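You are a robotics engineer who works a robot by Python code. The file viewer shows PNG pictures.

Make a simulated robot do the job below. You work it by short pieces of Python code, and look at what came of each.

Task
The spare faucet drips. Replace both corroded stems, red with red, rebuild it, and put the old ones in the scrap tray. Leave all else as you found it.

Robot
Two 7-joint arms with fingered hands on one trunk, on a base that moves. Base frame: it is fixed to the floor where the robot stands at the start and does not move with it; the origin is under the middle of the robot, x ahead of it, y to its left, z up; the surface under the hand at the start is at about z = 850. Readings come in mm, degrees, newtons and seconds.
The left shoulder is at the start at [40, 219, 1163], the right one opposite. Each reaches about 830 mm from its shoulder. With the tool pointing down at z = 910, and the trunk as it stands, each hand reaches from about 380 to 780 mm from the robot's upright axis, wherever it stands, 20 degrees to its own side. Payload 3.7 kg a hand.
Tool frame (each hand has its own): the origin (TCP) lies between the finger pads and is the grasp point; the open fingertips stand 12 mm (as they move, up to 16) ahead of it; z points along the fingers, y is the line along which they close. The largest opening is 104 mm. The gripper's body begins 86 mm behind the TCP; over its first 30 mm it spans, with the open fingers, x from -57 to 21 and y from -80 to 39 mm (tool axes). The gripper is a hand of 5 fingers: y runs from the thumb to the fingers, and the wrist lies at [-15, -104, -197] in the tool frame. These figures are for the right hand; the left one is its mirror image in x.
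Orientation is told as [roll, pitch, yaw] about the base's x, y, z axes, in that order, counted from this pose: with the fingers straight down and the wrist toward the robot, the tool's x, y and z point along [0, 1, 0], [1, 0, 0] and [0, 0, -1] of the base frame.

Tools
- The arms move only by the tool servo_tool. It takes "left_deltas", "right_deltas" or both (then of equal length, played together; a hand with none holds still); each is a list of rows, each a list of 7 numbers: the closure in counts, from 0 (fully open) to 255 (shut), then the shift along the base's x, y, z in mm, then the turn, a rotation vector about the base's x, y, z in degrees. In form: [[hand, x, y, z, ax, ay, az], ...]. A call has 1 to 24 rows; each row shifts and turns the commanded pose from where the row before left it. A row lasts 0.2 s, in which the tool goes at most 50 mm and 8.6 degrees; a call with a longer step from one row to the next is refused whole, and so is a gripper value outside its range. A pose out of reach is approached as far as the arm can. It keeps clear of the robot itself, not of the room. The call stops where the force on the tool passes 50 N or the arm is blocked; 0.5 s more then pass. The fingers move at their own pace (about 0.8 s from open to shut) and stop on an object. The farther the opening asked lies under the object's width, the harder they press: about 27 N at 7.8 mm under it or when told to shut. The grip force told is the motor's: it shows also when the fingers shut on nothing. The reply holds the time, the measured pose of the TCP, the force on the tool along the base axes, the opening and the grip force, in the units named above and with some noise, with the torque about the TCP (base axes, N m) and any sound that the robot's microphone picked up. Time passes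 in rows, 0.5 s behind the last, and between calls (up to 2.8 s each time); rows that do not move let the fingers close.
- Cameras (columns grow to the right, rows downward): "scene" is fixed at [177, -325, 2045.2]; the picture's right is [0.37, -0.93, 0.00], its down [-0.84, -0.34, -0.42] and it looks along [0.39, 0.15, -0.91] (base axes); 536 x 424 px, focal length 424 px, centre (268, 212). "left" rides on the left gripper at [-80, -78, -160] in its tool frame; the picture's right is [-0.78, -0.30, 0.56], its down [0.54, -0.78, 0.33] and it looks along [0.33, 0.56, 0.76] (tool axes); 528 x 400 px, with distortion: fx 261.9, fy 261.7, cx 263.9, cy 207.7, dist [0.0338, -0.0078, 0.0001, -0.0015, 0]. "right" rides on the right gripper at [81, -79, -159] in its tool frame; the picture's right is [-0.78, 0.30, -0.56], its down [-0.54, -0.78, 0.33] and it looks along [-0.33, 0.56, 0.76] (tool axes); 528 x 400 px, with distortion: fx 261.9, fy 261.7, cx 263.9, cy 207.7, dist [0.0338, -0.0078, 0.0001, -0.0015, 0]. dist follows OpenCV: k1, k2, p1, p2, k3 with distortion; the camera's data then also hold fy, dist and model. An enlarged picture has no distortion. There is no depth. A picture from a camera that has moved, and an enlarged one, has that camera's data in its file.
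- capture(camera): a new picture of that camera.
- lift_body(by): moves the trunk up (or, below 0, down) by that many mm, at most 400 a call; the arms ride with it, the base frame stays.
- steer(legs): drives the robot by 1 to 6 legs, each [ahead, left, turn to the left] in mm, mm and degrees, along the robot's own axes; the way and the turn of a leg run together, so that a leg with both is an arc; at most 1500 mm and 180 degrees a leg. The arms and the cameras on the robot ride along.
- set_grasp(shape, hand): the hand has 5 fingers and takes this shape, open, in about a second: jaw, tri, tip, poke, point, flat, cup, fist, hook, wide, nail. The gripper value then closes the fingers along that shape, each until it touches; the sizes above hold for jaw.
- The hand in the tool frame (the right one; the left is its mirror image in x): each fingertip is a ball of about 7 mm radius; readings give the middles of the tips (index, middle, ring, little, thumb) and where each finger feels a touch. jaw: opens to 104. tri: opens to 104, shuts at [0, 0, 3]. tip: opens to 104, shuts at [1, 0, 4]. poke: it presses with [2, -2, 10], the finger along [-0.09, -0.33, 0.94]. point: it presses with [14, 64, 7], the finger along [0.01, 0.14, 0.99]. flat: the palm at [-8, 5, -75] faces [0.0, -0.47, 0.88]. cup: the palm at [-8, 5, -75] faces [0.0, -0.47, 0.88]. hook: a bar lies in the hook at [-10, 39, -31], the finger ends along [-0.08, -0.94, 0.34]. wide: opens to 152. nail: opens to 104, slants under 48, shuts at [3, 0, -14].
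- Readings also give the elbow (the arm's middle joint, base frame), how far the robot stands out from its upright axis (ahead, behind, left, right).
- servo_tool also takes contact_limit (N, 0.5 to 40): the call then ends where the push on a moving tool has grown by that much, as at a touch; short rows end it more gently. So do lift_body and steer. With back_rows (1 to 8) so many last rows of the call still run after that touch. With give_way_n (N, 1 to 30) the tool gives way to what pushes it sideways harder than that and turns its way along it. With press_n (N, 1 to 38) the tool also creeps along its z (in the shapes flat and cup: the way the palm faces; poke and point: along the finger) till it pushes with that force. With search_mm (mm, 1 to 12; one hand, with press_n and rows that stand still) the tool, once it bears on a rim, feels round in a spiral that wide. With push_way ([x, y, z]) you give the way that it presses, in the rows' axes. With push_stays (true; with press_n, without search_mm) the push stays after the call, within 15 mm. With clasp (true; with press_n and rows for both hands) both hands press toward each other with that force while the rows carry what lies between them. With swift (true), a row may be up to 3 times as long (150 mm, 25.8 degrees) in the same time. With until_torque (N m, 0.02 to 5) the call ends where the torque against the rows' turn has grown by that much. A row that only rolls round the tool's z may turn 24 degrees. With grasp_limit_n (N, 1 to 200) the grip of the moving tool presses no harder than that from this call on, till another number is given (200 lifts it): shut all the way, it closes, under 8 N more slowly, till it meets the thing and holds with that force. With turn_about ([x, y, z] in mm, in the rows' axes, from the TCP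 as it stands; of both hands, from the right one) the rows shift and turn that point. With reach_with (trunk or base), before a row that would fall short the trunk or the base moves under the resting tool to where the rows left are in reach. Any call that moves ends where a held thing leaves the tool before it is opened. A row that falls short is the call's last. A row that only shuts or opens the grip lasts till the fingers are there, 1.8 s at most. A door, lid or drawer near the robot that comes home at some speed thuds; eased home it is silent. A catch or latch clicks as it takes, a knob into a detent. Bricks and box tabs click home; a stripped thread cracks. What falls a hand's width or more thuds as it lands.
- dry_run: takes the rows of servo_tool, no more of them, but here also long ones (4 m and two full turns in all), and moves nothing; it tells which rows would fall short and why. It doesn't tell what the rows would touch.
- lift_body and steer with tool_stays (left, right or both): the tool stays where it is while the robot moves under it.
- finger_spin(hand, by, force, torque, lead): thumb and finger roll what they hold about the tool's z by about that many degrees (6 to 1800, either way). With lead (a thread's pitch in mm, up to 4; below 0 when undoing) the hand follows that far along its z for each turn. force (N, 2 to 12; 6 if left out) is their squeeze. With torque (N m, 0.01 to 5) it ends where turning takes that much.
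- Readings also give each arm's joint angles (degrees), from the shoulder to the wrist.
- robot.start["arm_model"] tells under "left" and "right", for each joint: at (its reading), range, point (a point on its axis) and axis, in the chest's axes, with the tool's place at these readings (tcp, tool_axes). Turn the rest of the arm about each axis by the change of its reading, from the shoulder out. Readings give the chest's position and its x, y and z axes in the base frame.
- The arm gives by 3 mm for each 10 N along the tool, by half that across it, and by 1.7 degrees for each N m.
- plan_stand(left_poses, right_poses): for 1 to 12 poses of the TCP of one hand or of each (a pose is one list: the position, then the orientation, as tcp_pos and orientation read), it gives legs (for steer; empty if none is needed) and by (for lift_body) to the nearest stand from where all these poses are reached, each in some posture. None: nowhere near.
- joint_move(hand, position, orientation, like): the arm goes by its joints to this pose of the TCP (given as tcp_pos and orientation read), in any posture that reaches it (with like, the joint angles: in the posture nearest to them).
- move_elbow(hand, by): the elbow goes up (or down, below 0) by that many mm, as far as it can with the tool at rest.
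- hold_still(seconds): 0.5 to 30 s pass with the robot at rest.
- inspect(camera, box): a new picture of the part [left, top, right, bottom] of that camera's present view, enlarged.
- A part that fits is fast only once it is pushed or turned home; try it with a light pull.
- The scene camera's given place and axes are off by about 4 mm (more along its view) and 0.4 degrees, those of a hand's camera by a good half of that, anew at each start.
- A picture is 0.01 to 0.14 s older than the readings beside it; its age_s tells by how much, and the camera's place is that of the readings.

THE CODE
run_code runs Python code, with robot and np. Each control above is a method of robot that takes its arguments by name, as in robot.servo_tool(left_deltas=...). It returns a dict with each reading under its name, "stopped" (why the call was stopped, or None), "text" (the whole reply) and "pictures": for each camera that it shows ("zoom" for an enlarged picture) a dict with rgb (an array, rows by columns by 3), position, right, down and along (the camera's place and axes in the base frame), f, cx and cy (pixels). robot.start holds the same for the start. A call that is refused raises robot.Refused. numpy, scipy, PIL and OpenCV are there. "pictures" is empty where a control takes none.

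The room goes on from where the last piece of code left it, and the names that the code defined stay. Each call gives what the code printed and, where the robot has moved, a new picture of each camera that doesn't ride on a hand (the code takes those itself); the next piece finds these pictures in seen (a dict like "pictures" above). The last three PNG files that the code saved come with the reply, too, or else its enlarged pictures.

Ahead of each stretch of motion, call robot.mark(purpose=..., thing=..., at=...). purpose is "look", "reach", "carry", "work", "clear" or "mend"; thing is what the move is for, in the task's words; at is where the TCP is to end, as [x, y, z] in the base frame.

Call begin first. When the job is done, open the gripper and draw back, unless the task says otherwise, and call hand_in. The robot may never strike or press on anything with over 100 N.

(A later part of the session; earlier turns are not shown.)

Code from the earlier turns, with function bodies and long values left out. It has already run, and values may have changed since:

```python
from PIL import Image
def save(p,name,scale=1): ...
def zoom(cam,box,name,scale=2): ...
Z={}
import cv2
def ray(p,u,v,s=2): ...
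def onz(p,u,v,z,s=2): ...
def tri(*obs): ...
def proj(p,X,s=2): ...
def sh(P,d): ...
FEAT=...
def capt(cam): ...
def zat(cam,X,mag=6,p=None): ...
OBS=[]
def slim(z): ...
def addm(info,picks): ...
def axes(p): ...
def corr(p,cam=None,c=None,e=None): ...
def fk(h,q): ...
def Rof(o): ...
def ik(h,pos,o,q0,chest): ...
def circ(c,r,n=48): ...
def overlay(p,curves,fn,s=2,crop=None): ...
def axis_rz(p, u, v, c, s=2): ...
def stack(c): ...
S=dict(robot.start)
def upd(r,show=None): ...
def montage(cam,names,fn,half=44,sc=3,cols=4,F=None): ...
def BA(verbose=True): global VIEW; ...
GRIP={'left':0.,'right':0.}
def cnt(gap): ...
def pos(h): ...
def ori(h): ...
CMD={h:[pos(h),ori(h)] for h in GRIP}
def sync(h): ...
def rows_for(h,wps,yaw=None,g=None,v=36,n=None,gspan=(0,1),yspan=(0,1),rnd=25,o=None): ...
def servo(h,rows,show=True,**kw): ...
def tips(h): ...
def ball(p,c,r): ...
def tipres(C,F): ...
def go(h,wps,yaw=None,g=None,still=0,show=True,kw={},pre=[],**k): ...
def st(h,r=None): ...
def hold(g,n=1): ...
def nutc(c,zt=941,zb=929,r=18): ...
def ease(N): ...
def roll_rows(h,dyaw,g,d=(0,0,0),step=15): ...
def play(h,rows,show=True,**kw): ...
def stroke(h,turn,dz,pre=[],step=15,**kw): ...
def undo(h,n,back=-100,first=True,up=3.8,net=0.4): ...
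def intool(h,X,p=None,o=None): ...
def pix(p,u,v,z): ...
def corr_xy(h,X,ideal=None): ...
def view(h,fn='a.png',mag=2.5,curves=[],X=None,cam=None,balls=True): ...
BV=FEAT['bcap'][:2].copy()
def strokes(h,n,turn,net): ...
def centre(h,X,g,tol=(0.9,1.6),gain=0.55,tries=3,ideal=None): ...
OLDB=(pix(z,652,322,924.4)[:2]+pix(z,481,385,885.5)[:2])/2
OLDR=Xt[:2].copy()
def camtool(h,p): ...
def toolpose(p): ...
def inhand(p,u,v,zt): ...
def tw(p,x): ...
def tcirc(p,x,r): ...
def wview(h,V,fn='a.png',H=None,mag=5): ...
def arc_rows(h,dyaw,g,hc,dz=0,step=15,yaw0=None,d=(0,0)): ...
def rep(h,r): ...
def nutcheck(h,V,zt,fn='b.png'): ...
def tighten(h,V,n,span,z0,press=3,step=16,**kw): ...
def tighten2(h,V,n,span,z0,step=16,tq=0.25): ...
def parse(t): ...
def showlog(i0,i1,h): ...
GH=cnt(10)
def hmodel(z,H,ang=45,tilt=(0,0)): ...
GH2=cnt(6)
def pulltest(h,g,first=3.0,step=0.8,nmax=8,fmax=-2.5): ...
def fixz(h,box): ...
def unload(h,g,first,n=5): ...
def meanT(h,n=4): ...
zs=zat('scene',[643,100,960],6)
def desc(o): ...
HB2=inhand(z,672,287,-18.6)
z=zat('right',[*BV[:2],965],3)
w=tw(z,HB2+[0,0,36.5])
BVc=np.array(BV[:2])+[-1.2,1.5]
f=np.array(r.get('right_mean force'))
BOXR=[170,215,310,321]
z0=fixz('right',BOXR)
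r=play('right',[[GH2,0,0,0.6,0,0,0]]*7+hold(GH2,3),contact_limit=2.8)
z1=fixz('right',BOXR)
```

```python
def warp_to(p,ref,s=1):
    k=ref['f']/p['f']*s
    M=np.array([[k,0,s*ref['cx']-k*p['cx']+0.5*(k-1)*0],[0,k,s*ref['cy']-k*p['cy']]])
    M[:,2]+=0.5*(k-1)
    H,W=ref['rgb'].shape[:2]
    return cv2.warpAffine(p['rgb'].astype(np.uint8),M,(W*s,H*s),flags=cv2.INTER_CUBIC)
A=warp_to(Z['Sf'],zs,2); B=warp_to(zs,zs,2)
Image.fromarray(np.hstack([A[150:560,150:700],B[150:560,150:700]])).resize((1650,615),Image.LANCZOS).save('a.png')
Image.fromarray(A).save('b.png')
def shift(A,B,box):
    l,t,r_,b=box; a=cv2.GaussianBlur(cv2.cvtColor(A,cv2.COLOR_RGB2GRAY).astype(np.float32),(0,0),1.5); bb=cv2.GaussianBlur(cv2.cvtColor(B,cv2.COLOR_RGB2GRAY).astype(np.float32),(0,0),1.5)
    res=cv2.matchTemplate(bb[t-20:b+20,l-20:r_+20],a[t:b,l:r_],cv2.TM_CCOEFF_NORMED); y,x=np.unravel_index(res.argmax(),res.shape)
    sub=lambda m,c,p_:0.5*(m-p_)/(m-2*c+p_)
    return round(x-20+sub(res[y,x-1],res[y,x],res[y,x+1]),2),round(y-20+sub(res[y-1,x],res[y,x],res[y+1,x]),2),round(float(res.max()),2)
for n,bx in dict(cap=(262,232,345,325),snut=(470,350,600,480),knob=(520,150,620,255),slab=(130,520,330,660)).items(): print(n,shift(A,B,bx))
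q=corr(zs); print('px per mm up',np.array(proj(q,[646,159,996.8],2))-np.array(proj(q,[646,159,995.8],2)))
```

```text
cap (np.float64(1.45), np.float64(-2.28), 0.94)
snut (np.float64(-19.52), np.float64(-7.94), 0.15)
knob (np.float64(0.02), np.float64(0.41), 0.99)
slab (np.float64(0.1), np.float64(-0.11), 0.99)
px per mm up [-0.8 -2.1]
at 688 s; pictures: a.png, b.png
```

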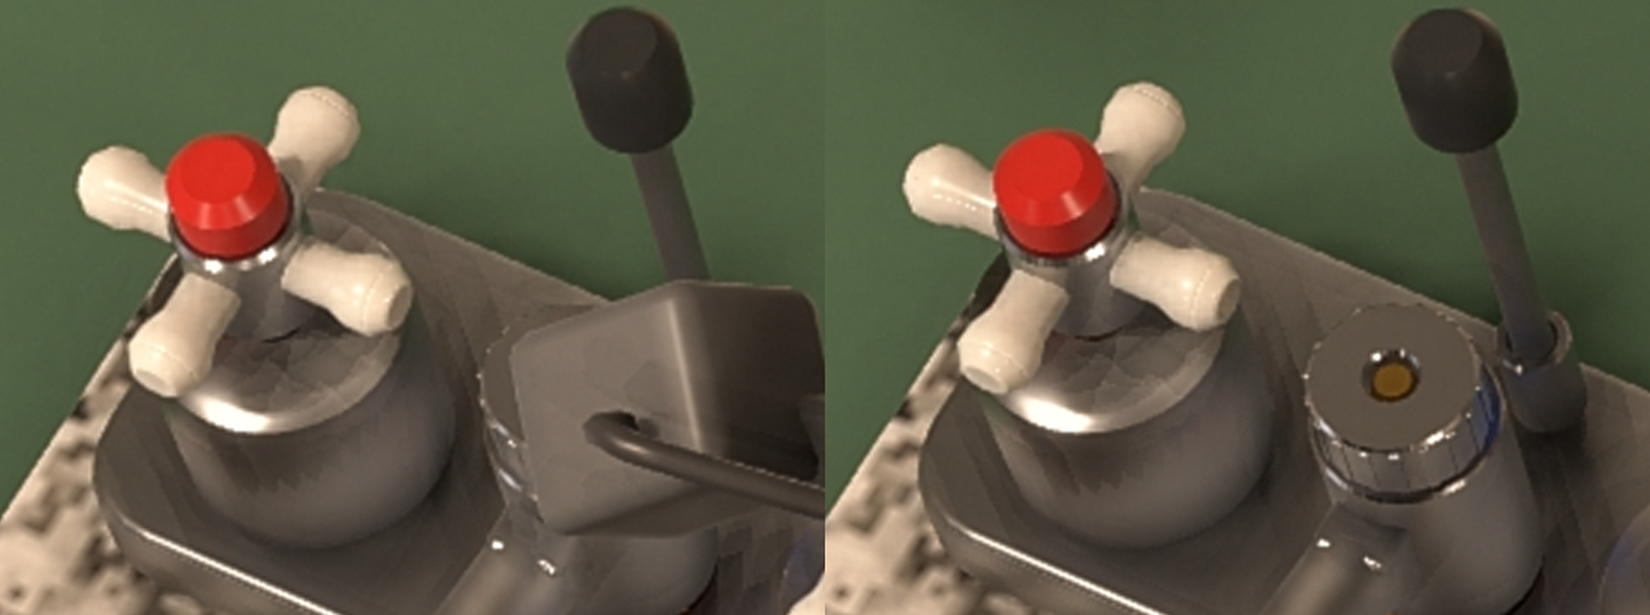

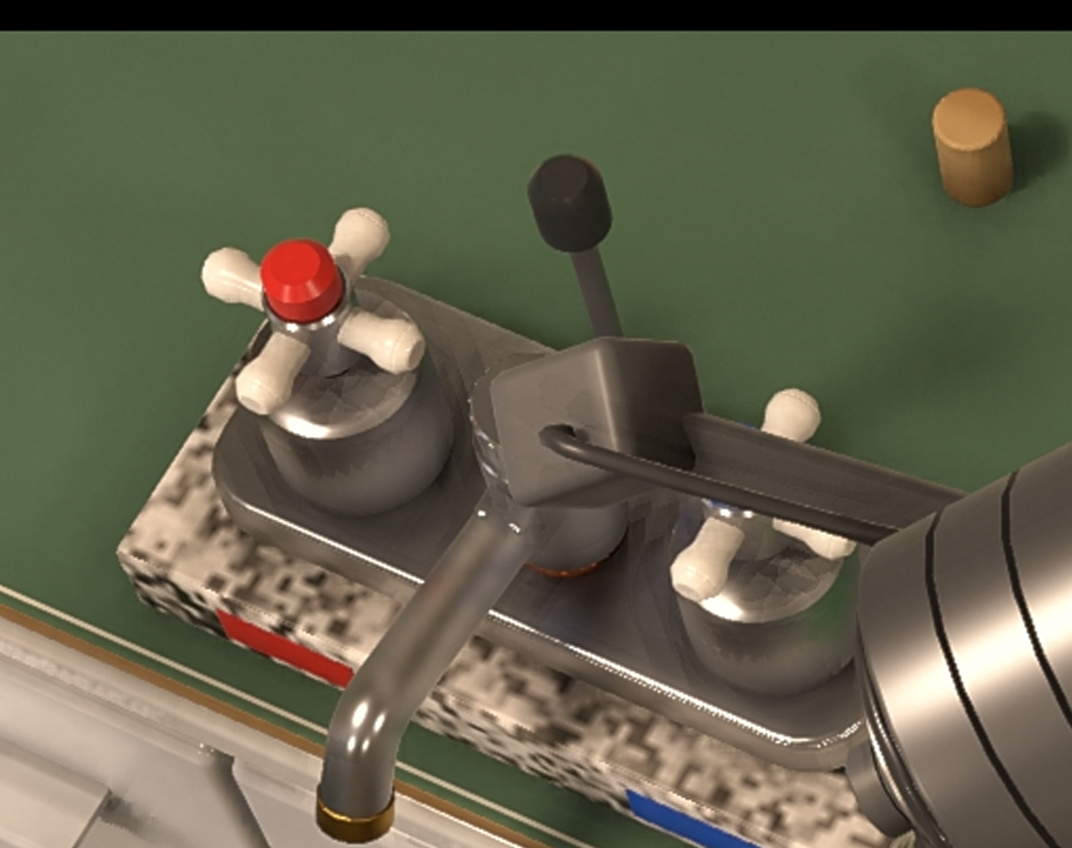

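```python
sync('right'); CMD['right'][1]=np.array([0,0,-48.5])
r=play('right',[[GH2,0,0,-1.5,0,0,0]]*8,contact_limit=5)
assert r['stopped'] and pos('right')[2]<979
CMD['right'][1]=np.array([0,0,-48.5])
robot.mark(purpose='clear',thing='blue handle',at=[*OLDB[:2],962])
c=CMD['right'][0].copy()
r=play('right',[[cnt(35),0,0,0.5,0,0,0]],show=False)
r=go('right',[[c[0],c[1],1024],[OLDB[0],OLDB[1],1015],[OLDB[0],OLDB[1],962]],yaw=0,g=cnt(30),gspan=(0.3,0.9),yspan=(0.25,0.95),rnd=22)
zr=view('right','a.png',3.0,curves=[circ([*OLDB[:2],924.4],4),circ([*OLDB[:2],862],9.3)],X=[*OLDB[:2],910])
zs=zat('scene',[643,100,960],6); overlay(zs,[],'b.png')
zl=view('left','c.png',3.0,curves=[circ([*OLDR[:2],924.4],4),circ([*OLDR[:2],862],9.3)],X=[*OLDR[:2],910])
B=warp_to(zs,zs,2); A=warp_to(Z['Sf'],zs,2)
for n,bx in dict(cap=(262,232,345,325),barm=(668,520,745,605),barm2=(765,385,825,425),knob=(520,150,620,255),slab=(130,520,330,660)).items(): print(n,shift(A,B,bx))
```

```text
right t 689.7 pos [638.6, 37.3, 976.3] ori [-0.1, -0.2, -48.7] F [-0.7, 0.4, 2.3]  T [-0.01, 0.03, 0.02] gap 16.9 grip 23.8
   | right_touch: [[1.0, 11.2, 2.7], -, -, -, [1.1, -11.5, 2.1]]
   | stopped in row 6 (right hand): the force on the tool changed by as much as was asked; the commanded pose now lies on the row's line, as far along as the tool got
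STOP stopped in row 6 (right hand): the force on the tool changed by as much as was asked; the commanded pose now lies on the row's line, as far along as the tool got
right t 693.7 pos [699.6, -98.0, 963.5] ori [-0.1, -0.1, -0.3] F [0.4, -0.7, 0.0]  T [-0.02, -0.02, -0.01] gap 29.5 grip 0.1
   err [-0.2  1.   1.5] [-0.1 -0.1 -0.3]
cap (np.float64(1.9), np.float64(-2.75), 0.94)
barm (np.float64(-1.14), np.float64(-2.54), 0.99)
barm2 (np.float64(1.22), np.float64(-1.36), 0.99)
knob (np.float64(0.36), np.float64(-0.07), 0.99)
slab (np.float64(0.4), np.float64(-0.28), 0.99)
at 694 s; pictures: scene, a.png, b.png, c.png
```

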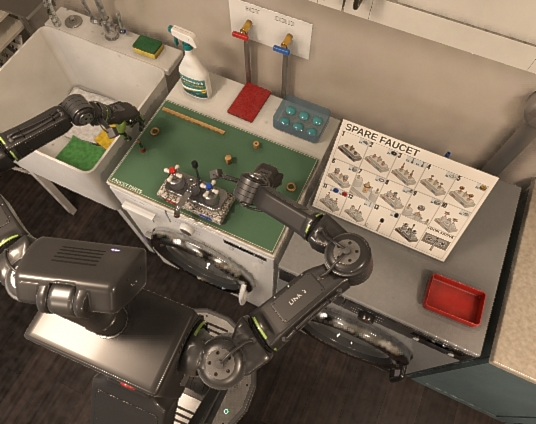

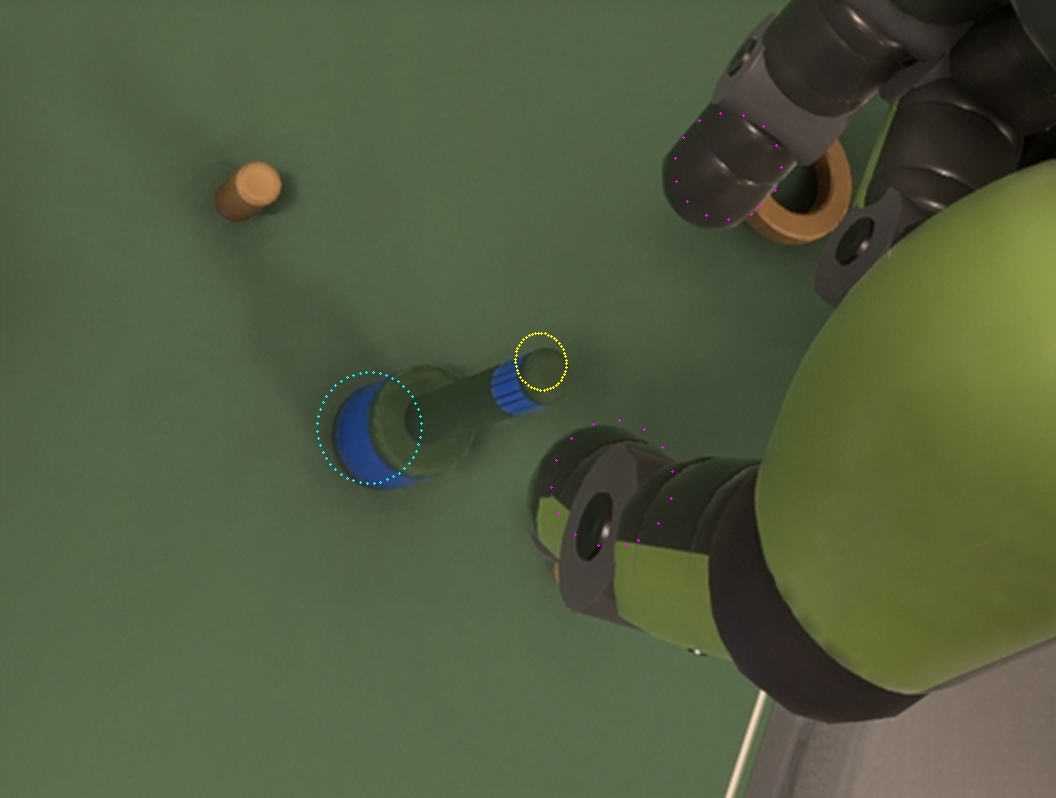

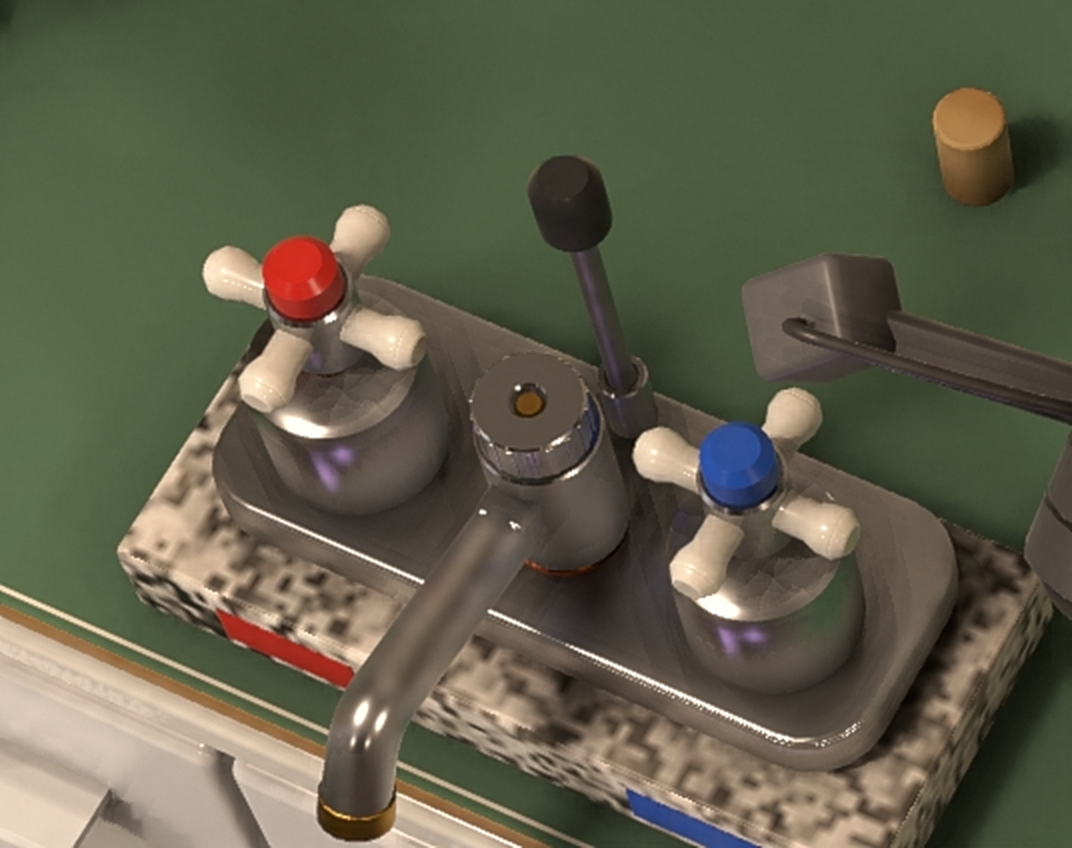

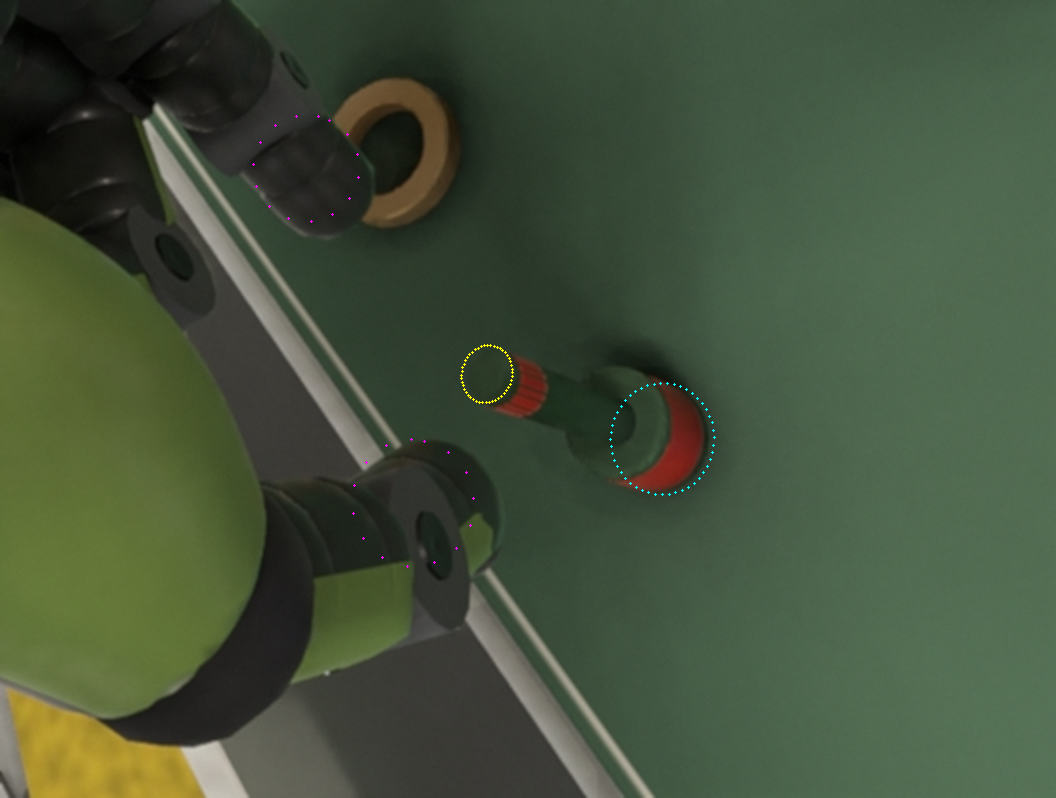

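```python
print({k:(desc(v) if isinstance(v,dict) else type(v)) for k,v in enumerate(OBS[:2])} if isinstance(OBS,list) else type(OBS))
def avgzoom(box,n=6):
    ps=[robot.inspect(camera='scene',box=box)['pictures']['zoom'] for i in range(n)]
    p=dict(ps[0]); p['rgb']=np.mean([q['rgb'] for q in ps],0); p['cam']='scene'; return p
p=Z['Sf']; k=p['f']/423.5; l=268-p['cx']/k; t=212-p['cy']/k; print(l,t,536/k,424/k)
now=avgzoom([int(round(l)),int(round(t)),int(round(l+536/k)),int(round(t+424/k))]); print(now['f'],now['cx'],now['cy'],p['f'],p['cx'],p['cy'])
A=warp_to(p,p,4); B=warp_to(now,p,4); q=corr(now)
u,v=proj(q,[646,159,975],4); u=int(u); v=int(v)
Image.fromarray(np.hstack([A[v-230:v+270,u-260:u+260],B[v-230:v+270,u-260:u+260]])).resize((1560,750),Image.LANCZOS).save('a.png')
def at(X,w,h_):
    u,v=proj(q,X,4); return (int(u-w),int(v-h_),int(u+w),int(v+h_))
for n,bx in dict(captop=at([646,159,993],75,70),armF=at([622,160,974],60,60),armR=at([645,135,974],60,55),armB=at([670,158,974],55,50),armL=at([648,183,974],55,50),hubbot=at([635.5,155,959],45,14),slab=at([600,190,885],120,80),knob=at([676,97,1020],90,100),covr=at([628,150,943],90,40),bF=at([616,40,974],60,60),bB=at([663,38,974],50,30)).items(): print(n,shift(A,B,bx))
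print('per mm up',np.array(proj(q,[646,159,996.8],4))-np.array(proj(q,[646,159,995.8],4)),'per mm x',np.array(proj(q,[647,159,995.8],4))-np.array(proj(q,[646,159,995.8],4)),'y',np.array(proj(q,[646,160,995.8],4))-np.array(proj(q,[646,159,995.8],4)))
```

```text
{0: <class 'tuple'>, 1: <class 'tuple'>}
145.10487407593035 150.00411393726768 94.8068328947918 74.99644990185023
2389.5 694.0 350.2 2394.3 694.8 350.5
captop (np.float64(2.55), np.float64(-5.53), 0.97)
armF (np.float64(5.89), np.float64(-3.62), 0.98)
armR (np.float64(4.22), np.float64(-7.18), 0.99)
armB (np.float64(0.65), np.float64(-6.07), 0.98)
armL (np.float64(2.16), np.float64(-2.62), 0.99)
hubbot (np.float64(3.07), np.float64(-4.19), 0.71)
slab (np.float64(0.42), np.float64(-0.31), 1.0)
knob (np.float64(0.15), np.float64(0.63), 0.99)
covr (np.float64(-5.52), np.float64(-1.11), 0.97)
bF (np.float64(-2.82), np.float64(-4.63), 0.98)
bB (np.float64(3.27), np.float64(-4.59), 0.97)
per mm up [-1.6 -4. ] per mm x [ 3.6 -6.3] y [-7.  -2.5]
at 694 s; pictures: a.png
```

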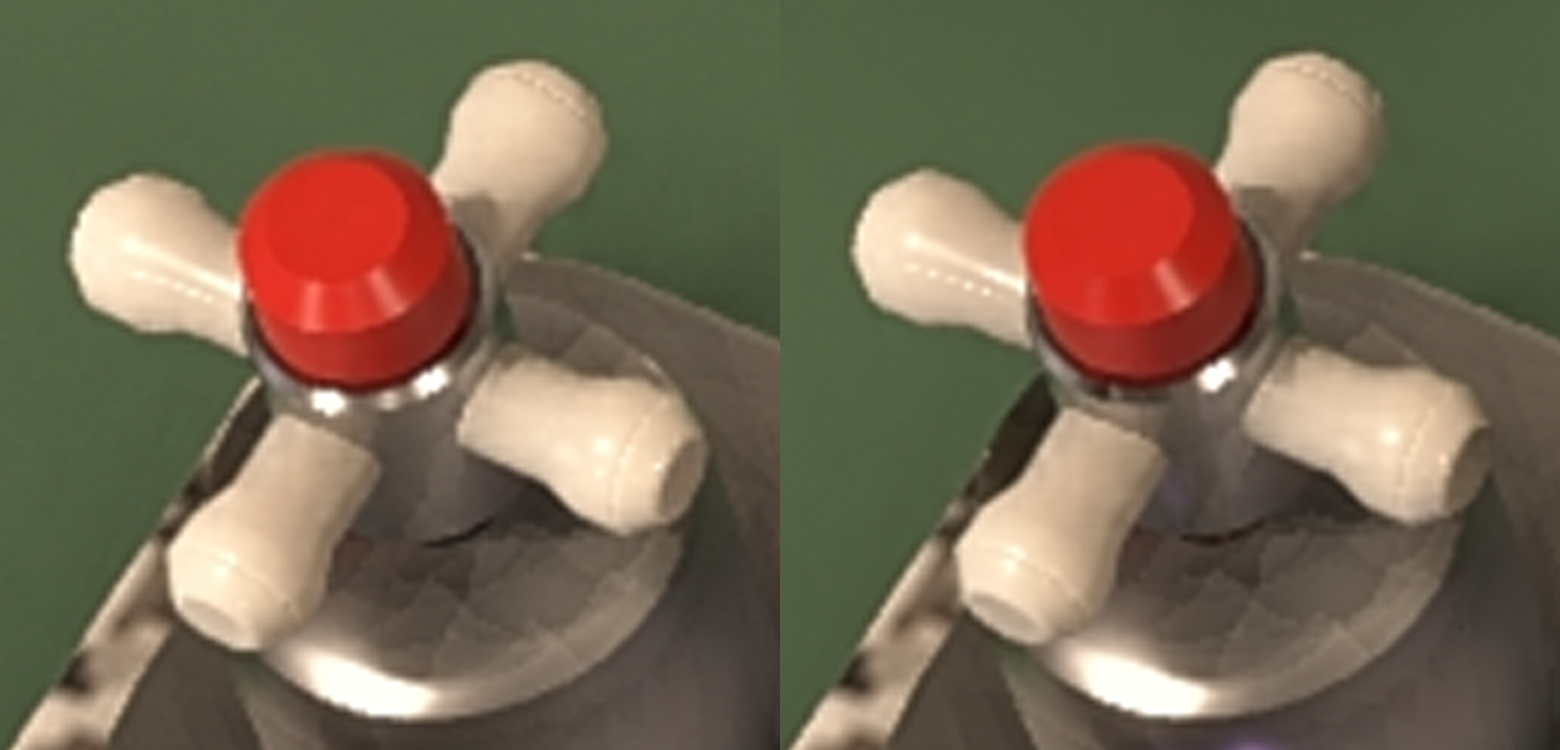

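```python
T=np.array(BV[:2])+[0.3,0.2]-(Rof([0,0,-48.5])@[0.7,-0.4,0])[:2]
robot.mark(purpose='work',thing='blue handle (press home)',at=[*T,1006])
c=CMD['right'][0].copy(); GS=cnt(0)
r=go('right',[[c[0],c[1],1005],[T[0]+12,T[1]-30,1028],[*T,1028],[*T,1013]],yaw=-48.5,g=GS,gspan=(0.15,0.7),yspan=(0.05,0.8),rnd=16,kw=dict(grasp_limit_n=200))
z=view('right','a.png',3.0,curves=[np.vstack([circ([*BVc,910],22.3),circ(FEAT['snut']+[-1.2,1.5,0],4),circ([*BVc,995.8],5.5)])],X=[*BV[:2],985])
print(S['right_fingertips'],tips('right')[[0,4]])
```

```text
right t 696.4 pos [639.6, 40.3, 1013.6] ori [0.1, -0.1, -48.6] F [-0.3, -0.1, 0.4]  T [0.01, 0.05, -0.02] gap 0.0 grip 27.0
   err [0.1 1.5 0.6] [ 0.1 -0.1 -0.1]
[[2.6, 2.7, 4.0], [-7.7, -4.5, -53.4], [-24.9, -6.9, -61.0], [-36.3, -6.8, -67.1], [-4.7, -2.1, 2.5]] [[ 643.3   40.  1009.6]
 [ 634.7   38.8 1011.1]]
at 696 s; pictures: scene, a.png
```

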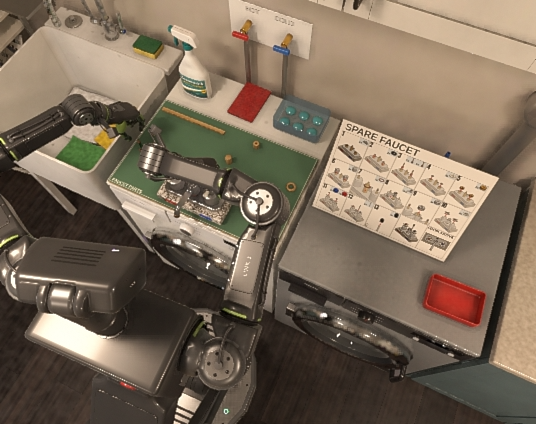

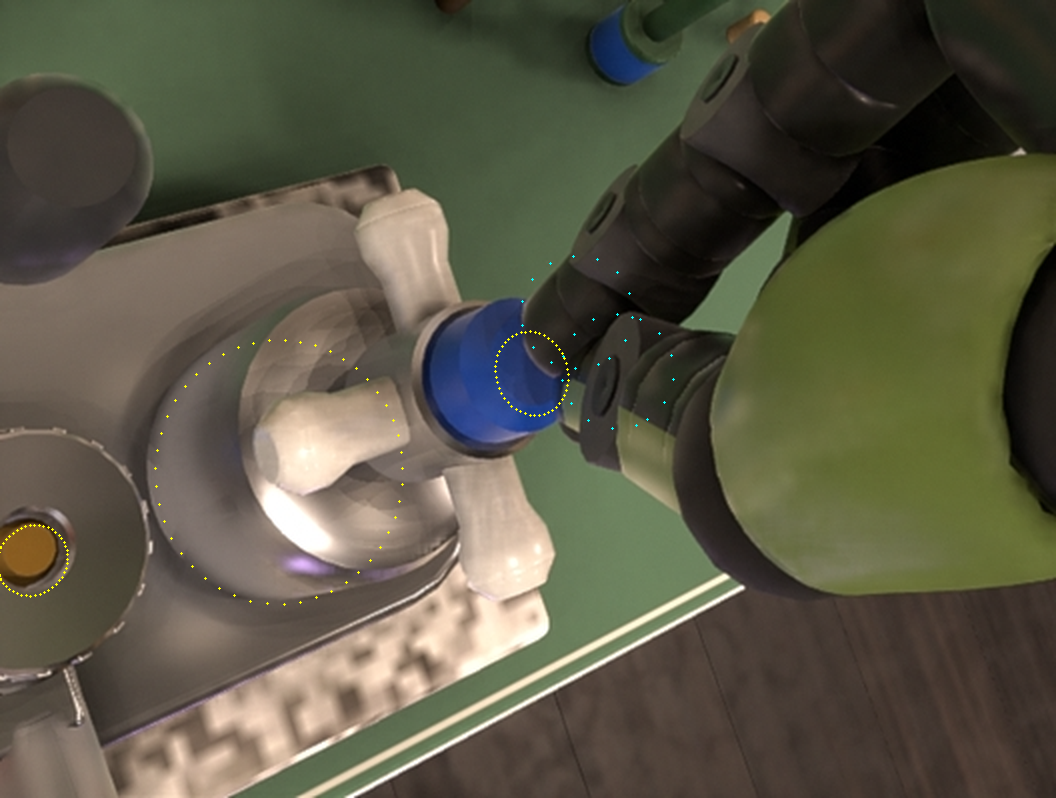

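```python
BOXP=[150,180,290,286]
r=play('right',[[GS,-0.6,-0.4,-2,0,0,0]]+[[GS,0,0,-2.5,0,0,0]]*4,contact_limit=3)
print(tips('right')[[0,4]])
z0=zat('right',[*BV[:2],985],4); overlay(z0,[np.vstack([circ([*BVc,910],22.3),circ([*BVc,995.8],5.5)])],'a.png')
assert r['stopped']
CMD['right'][1]=np.array([0,0,-48.5])
r=play('right',hold(GS,7),press_n=35)
print(S['right_fingertips'],tips('right')[[0,4]])
z1=zat('right',[*BV[:2],985],4); overlay(z1,[np.vstack([circ([*BVc,910],22.3),circ([*BVc,995.8],5.5)])],'b.png')
```

```text
right t 697.7 pos [638.7, 38.3, 999.6] ori [-0.1, -0.1, -48.5] F [-1.0, 0.3, -0.2]  T [0.01, -0.02, -0.01] gap 0.0 grip 26.8
[[ 634.4   50.8 1002.2]
 [ 639.9   27.7 1002.7]]
Traceback (most recent call last):
  File "code168", line 6, in <module>
    assert r['stopped']
           ~^^^^^^^^^^^
AssertionError
at 698 s; pictures: scene, a.png
```

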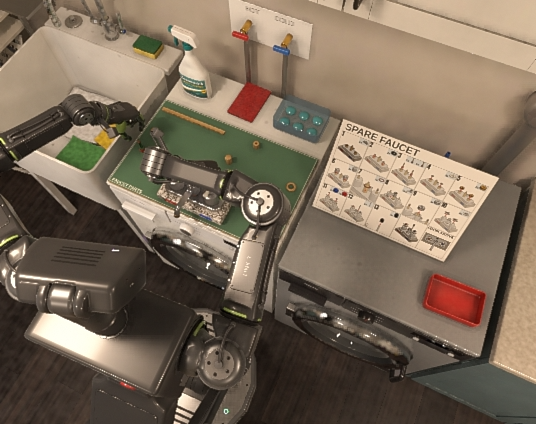

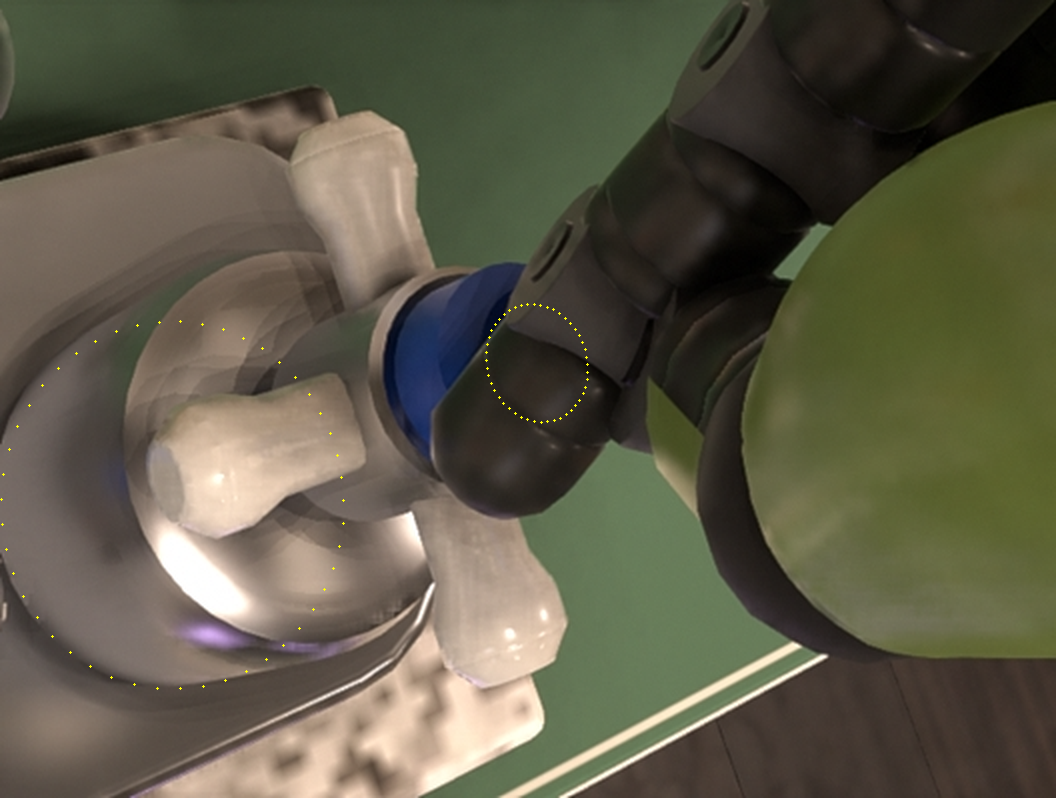

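```python
T=np.array(BV[:2])+[0.3,0.2]-(Rof([0,0,-48.5])@[2,-2,0])[:2]
robot.mark(purpose='mend',thing='blue handle (press home)',at=[*T,1018])
r=go('right',[[*T,1019]],n=3,g=cnt(12),gspan=(0.5,1))
upd(robot.set_grasp(shape='poke',hand='right')); GRIP['right']=0.
print(pos('right'),S['right_fingertips'],tips('right'))
z=view('right','a.png',3.0,curves=[np.vstack([circ([*BVc,910],22.3),circ(FEAT['snut']+[-1.2,1.5,0],4),circ([*BVc,995.8],5.5)])],X=[*BV[:2],985])
```

```text
right t 698.8 pos [639.5, 37.4, 1020.4] ori [-0.1, -0.1, -48.5] F [0.1, 0.3, -0.3]  T [-0.01, 0.01, 0.02] gap 10.5 grip 0.0
   err [-0.1  0.7  1.4] [-0.1 -0.1  0. ]
[ 639.3   37.6 1020.3] [[1.5, 3.4, 3.9], [-9.5, -3.2, -45.3], [-25.0, -6.5, -50.5], [-39.5, -9.1, -57.0], [10.1, 1.9, -40.3]] [[ 642.7   36.  1016.4]
 [ 630.1   33.8 1065.6]
 [ 616.3   26.  1070.8]
 [ 603.7   18.4 1077.4]
 [ 648.1   43.  1060.6]]
at 700 s; pictures: scene, a.png
```

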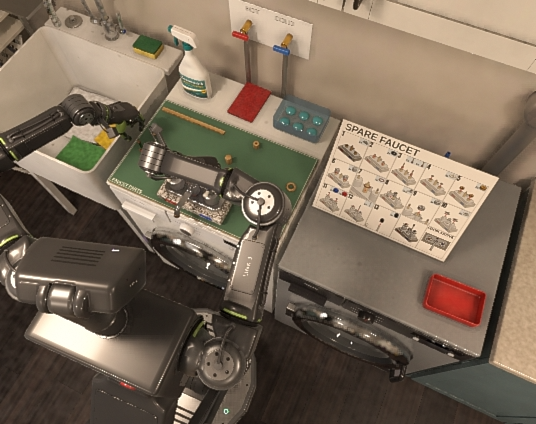

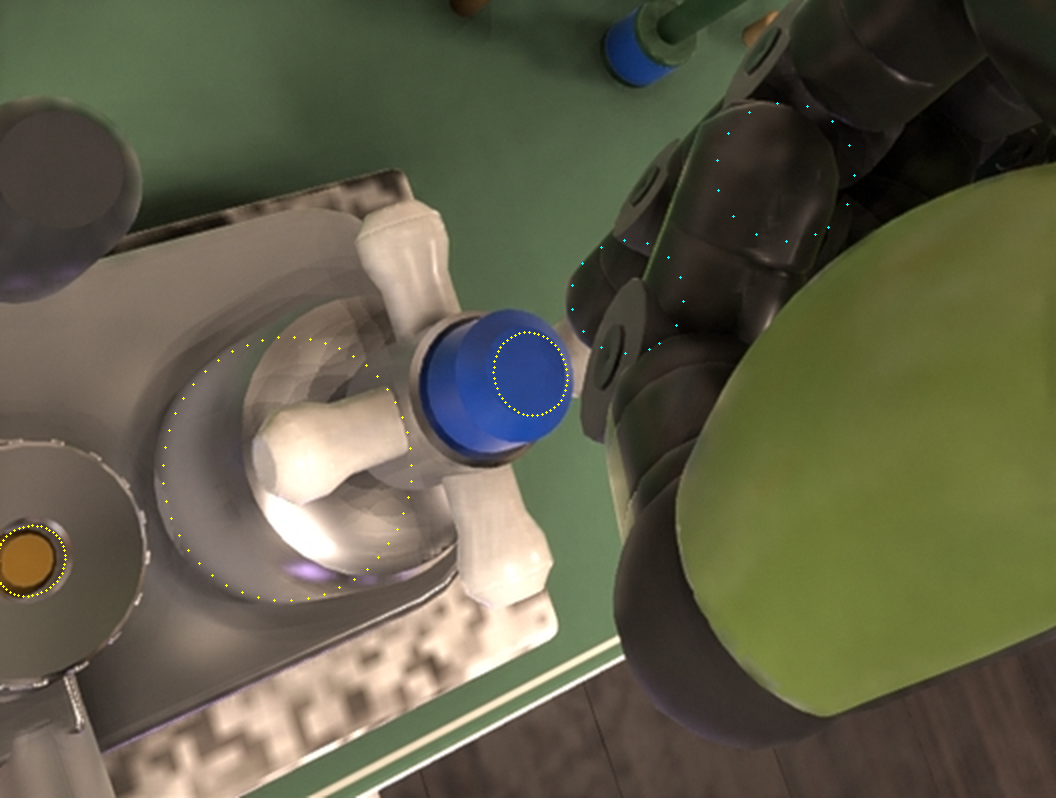

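```python
Xc=pix(z,529,374,995.8); tp=toolpose(z)[0]; print(Xc,tp,pos('right'),pix(z,33,559,974.2)-FEAT['snut'])
d=Xc[:2]-(tp+Rof([0,0,-48.5])@[1.8,2.4,0])[:2]; print(d)
d=d*0.8
robot.mark(purpose='work',thing='blue handle (press home)',at=[*(pos('right')[:2]+d),1006])
r=play('right',[[0,float(d[0]*.5),float(d[1]*.5),-2,0,0,0],[0,float(d[0]*.5),float(d[1]*.5),-4,0,0,0]]+[[0,0,0,-3,0,0,0]]*5,contact_limit=3)
print(S['right_fingertips'][0],tips('right')[0])
z0=zat('right',[*BV[:2],985],4); overlay(z0,[np.vstack([circ([*BVc,910],22.3),circ([*BVc,995.8],5.5)]),ball(z0,tips('right')[0],7)],'a.png')
```

```text
[638.4  41.1 995.8] [ 639.6   37.8 1019.7] [ 639.3   37.6 1020.3] [-1.1  1.2  0. ]
[-4.2  4. ]
right t 702.1 pos [635.1, 41.4, 1007.0] ori [-0.1, -0.1, -48.5] F [-0.9, 1.4, 1.2]  T [0.0, 0.03, 0.0] gap 0.3 grip 0.1
   | right_touch: [[5.2, 2.6, 10.4], -, -, -, -]
   | stopped in row 6 (right hand): the force on the tool changed by as much as was asked; the commanded pose now lies on the row's line, as far along as the tool got
STOP stopped in row 6 (right hand): the force on the tool changed by as much as was asked; the commanded pose now lies on the row's line, as far along as the tool got
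[2.6, -0.2, 3.3] [ 636.9   43.3 1003.7]
at 702 s; pictures: scene, a.png
```

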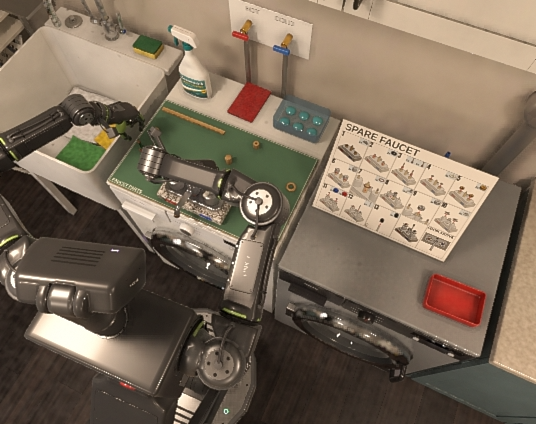

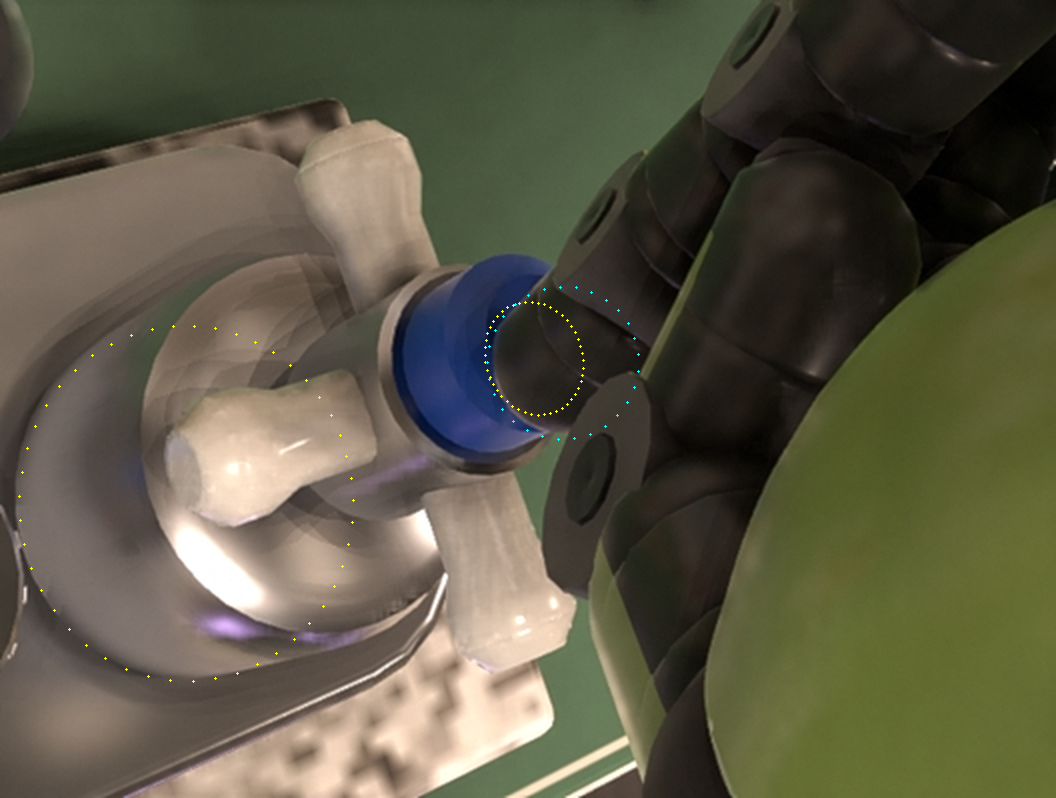

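```python
CMD['right'][1]=np.array([0,0,-48.5])
r=play('right',[[0,0.5,-0.8,0,0,0,0]]+hold(0,6),press_n=35,push_way=[0,0,-1])
print(S['right_fingertips'][0],tips('right')[0])
z1=zat('right',[*BV[:2],985],4); overlay(z1,[np.vstack([circ([*BVc,910],22.3),circ([*BVc,995.8],5.5)]),ball(z1,tips('right')[0],7)],'a.png')
```

```text
right t 704.4 pos [638.4, 38.0, 1004.3] ori [1.3, -0.5, -49.4] F [2.4, -5.8, 34.0] ('mean', [2.47, -4.05, 29.15]) T [0.25, -0.12, -0.01] gap 0.3 grip 0.1
   | right_touch: [[6.2, -3.7, 7.8], -, -, -, -]
[3.2, -5.2, 0.5] [ 637.5   44.  1003.8]
at 704 s; pictures: scene, a.png
```

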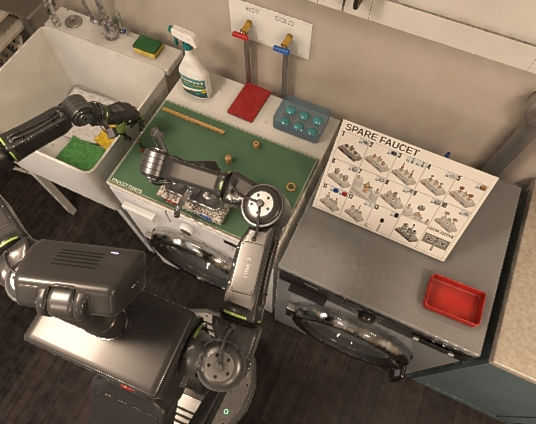

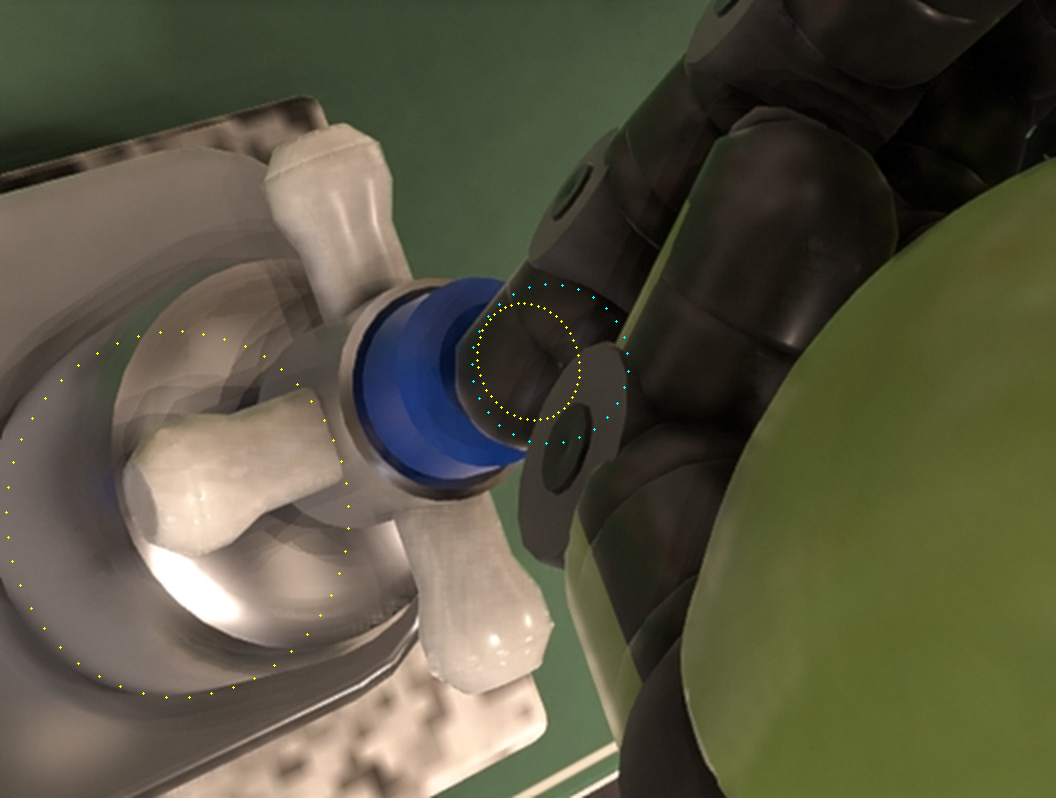

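```python
r=play('right',[[0,0.3,-0.5,6,0,0,0],[0,0.3,-0.5,9,0,0,0],[0,0,0,9,0,0,0],[0,0,0,8,0,0,0],[0,0,0,3,0,0,0]])
sync('right'); CMD['right'][1]=np.array([0,0,-48.5])
assert pos('right')[2]>1012
robot.mark(purpose='work',thing='blue handle (light pull)',at=[*BV[:2],978])
upd(robot.set_grasp(shape='tip',hand='right')); GRIP['right']=0.
z=view('right','a.png',3.0,curves=[np.vstack([circ([*BVc,910],22.3),circ(FEAT['snut']+[-1.2,1.5,0],4),circ([*BVc,995.8],5.5)])],X=[*BV[:2],985]); print(toolpose(z)[0],pos('right'))
```

```text
right t 705.9 pos [637.7, 38.2, 1021.6] ori [-0.1, 0.0, -48.9] F [-0.5, 0.0, 0.3]  T [0.02, -0.02, 0.03] gap 0.3 grip 0.1
[ 637.    37.9 1023.2] [ 637.6   38.2 1021.6]
at 707 s; pictures: scene, a.png
```

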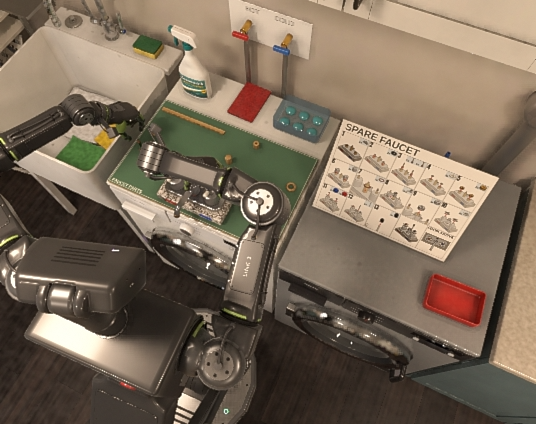

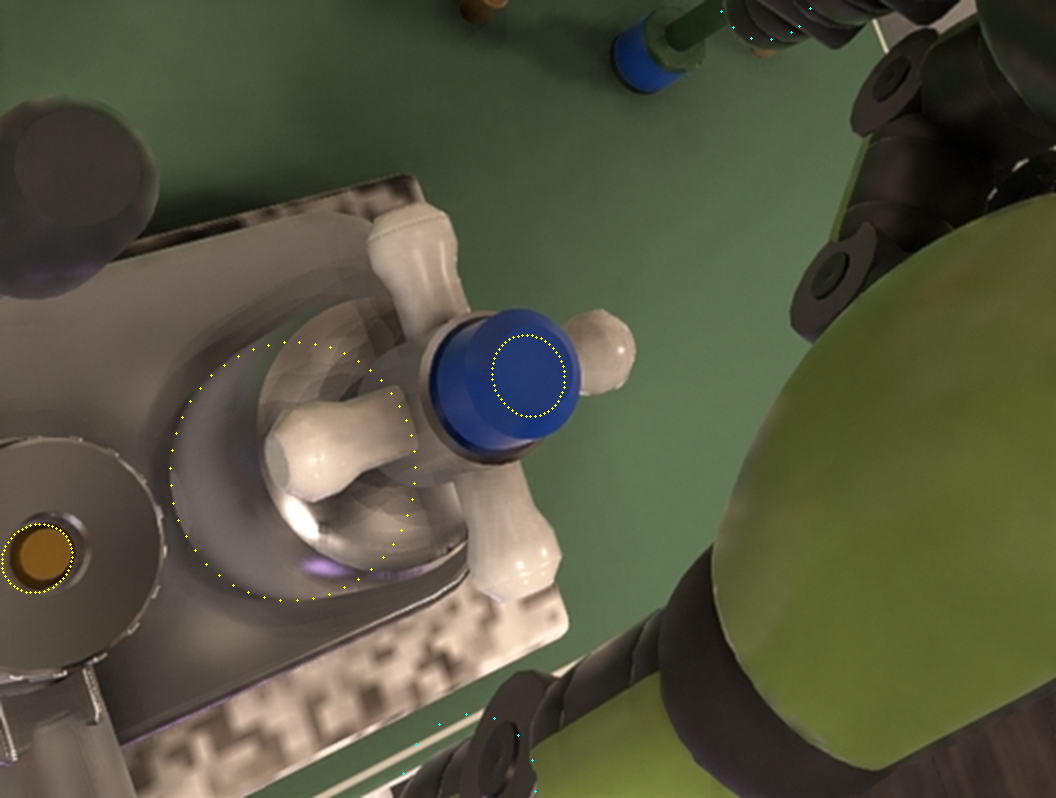

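```python
Xc=pix(z,535,372,995.8); T=Xc[:2]+(pos('right')-toolpose(z)[0])[:2]*0.5-(Rof([0,0,-48.5])@[1.0,-1.0,0])[:2]; print(Xc,T)
r=go('right',[[*T,1004]],n=4,g=cnt(40),gspan=(0,0.7),show=False)
r=go('right',[[*T,977.5]],n=4,kw=dict(contact_limit=5))
assert not r['stopped']
r=play('right',hold(GH,3),grasp_limit_n=10)
f=np.array(r.get('right_mean force'))
z0=fixz('right',BOXR); print(toolpose(z0)[0],S['right_torque'])
if np.linalg.norm(f[:2])<1.8:
    r=play('right',[[GH,0,0,0.6,0,0,0]]*6+hold(GH,3),contact_limit=2.5)
z1=fixz('right',BOXR); print(toolpose(z1)[0])
for zz,fn in((z0,'a.png'),(z1,'b.png')): overlay(zz,[np.vstack([circ([*BVc,910],22.3),circ([*BVc,995.8],5.5)])],fn)
```

```text
[638.4  39.8 995.8] [638.6  38.5]
right t 711.9 pos [636.9, 38.7, 977.0] ori [-0.1, 0.0, -48.9] F [0.1, 0.7, -0.9]  T [0.01, 0.0, 0.01] gap 37.3 grip 0.0
   err [-1.7  0.2 -0.5] [-0.1  0.  -0.4]
right t 713.3 pos [637.0, 39.0, 976.7] ori [-0.1, 0.0, -48.9] F [1.7, 0.6, -0.8] ('mean', [1.05, 0.44, 0.08]) T [-0.02, 0.0, 0.01] gap 21.1 grip 3.9
   | right_touch: [[-1.8, 15.0, 3.2], -, -, -, [-3.0, -12.6, 2.2]]
[637.5  37.5 977.2] [-0.02, 0.0, 0.01]
right t 715.3 pos [637.7, 39.1, 979.3] ori [-0.1, 0.0, -48.9] F [1.0, 1.1, -1.3] ('mean', [0.52, 0.26, -0.95]) T [0.01, 0.01, 0.0] gap 17.2 grip 4.1
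   | right_touch: [[-1.2, 12.9, 3.9], -, -, -, [-3.0, -10.7, 2.6]]
[637.8  38.5 980.7]
at 715 s; pictures: scene, a.png, b.png
```

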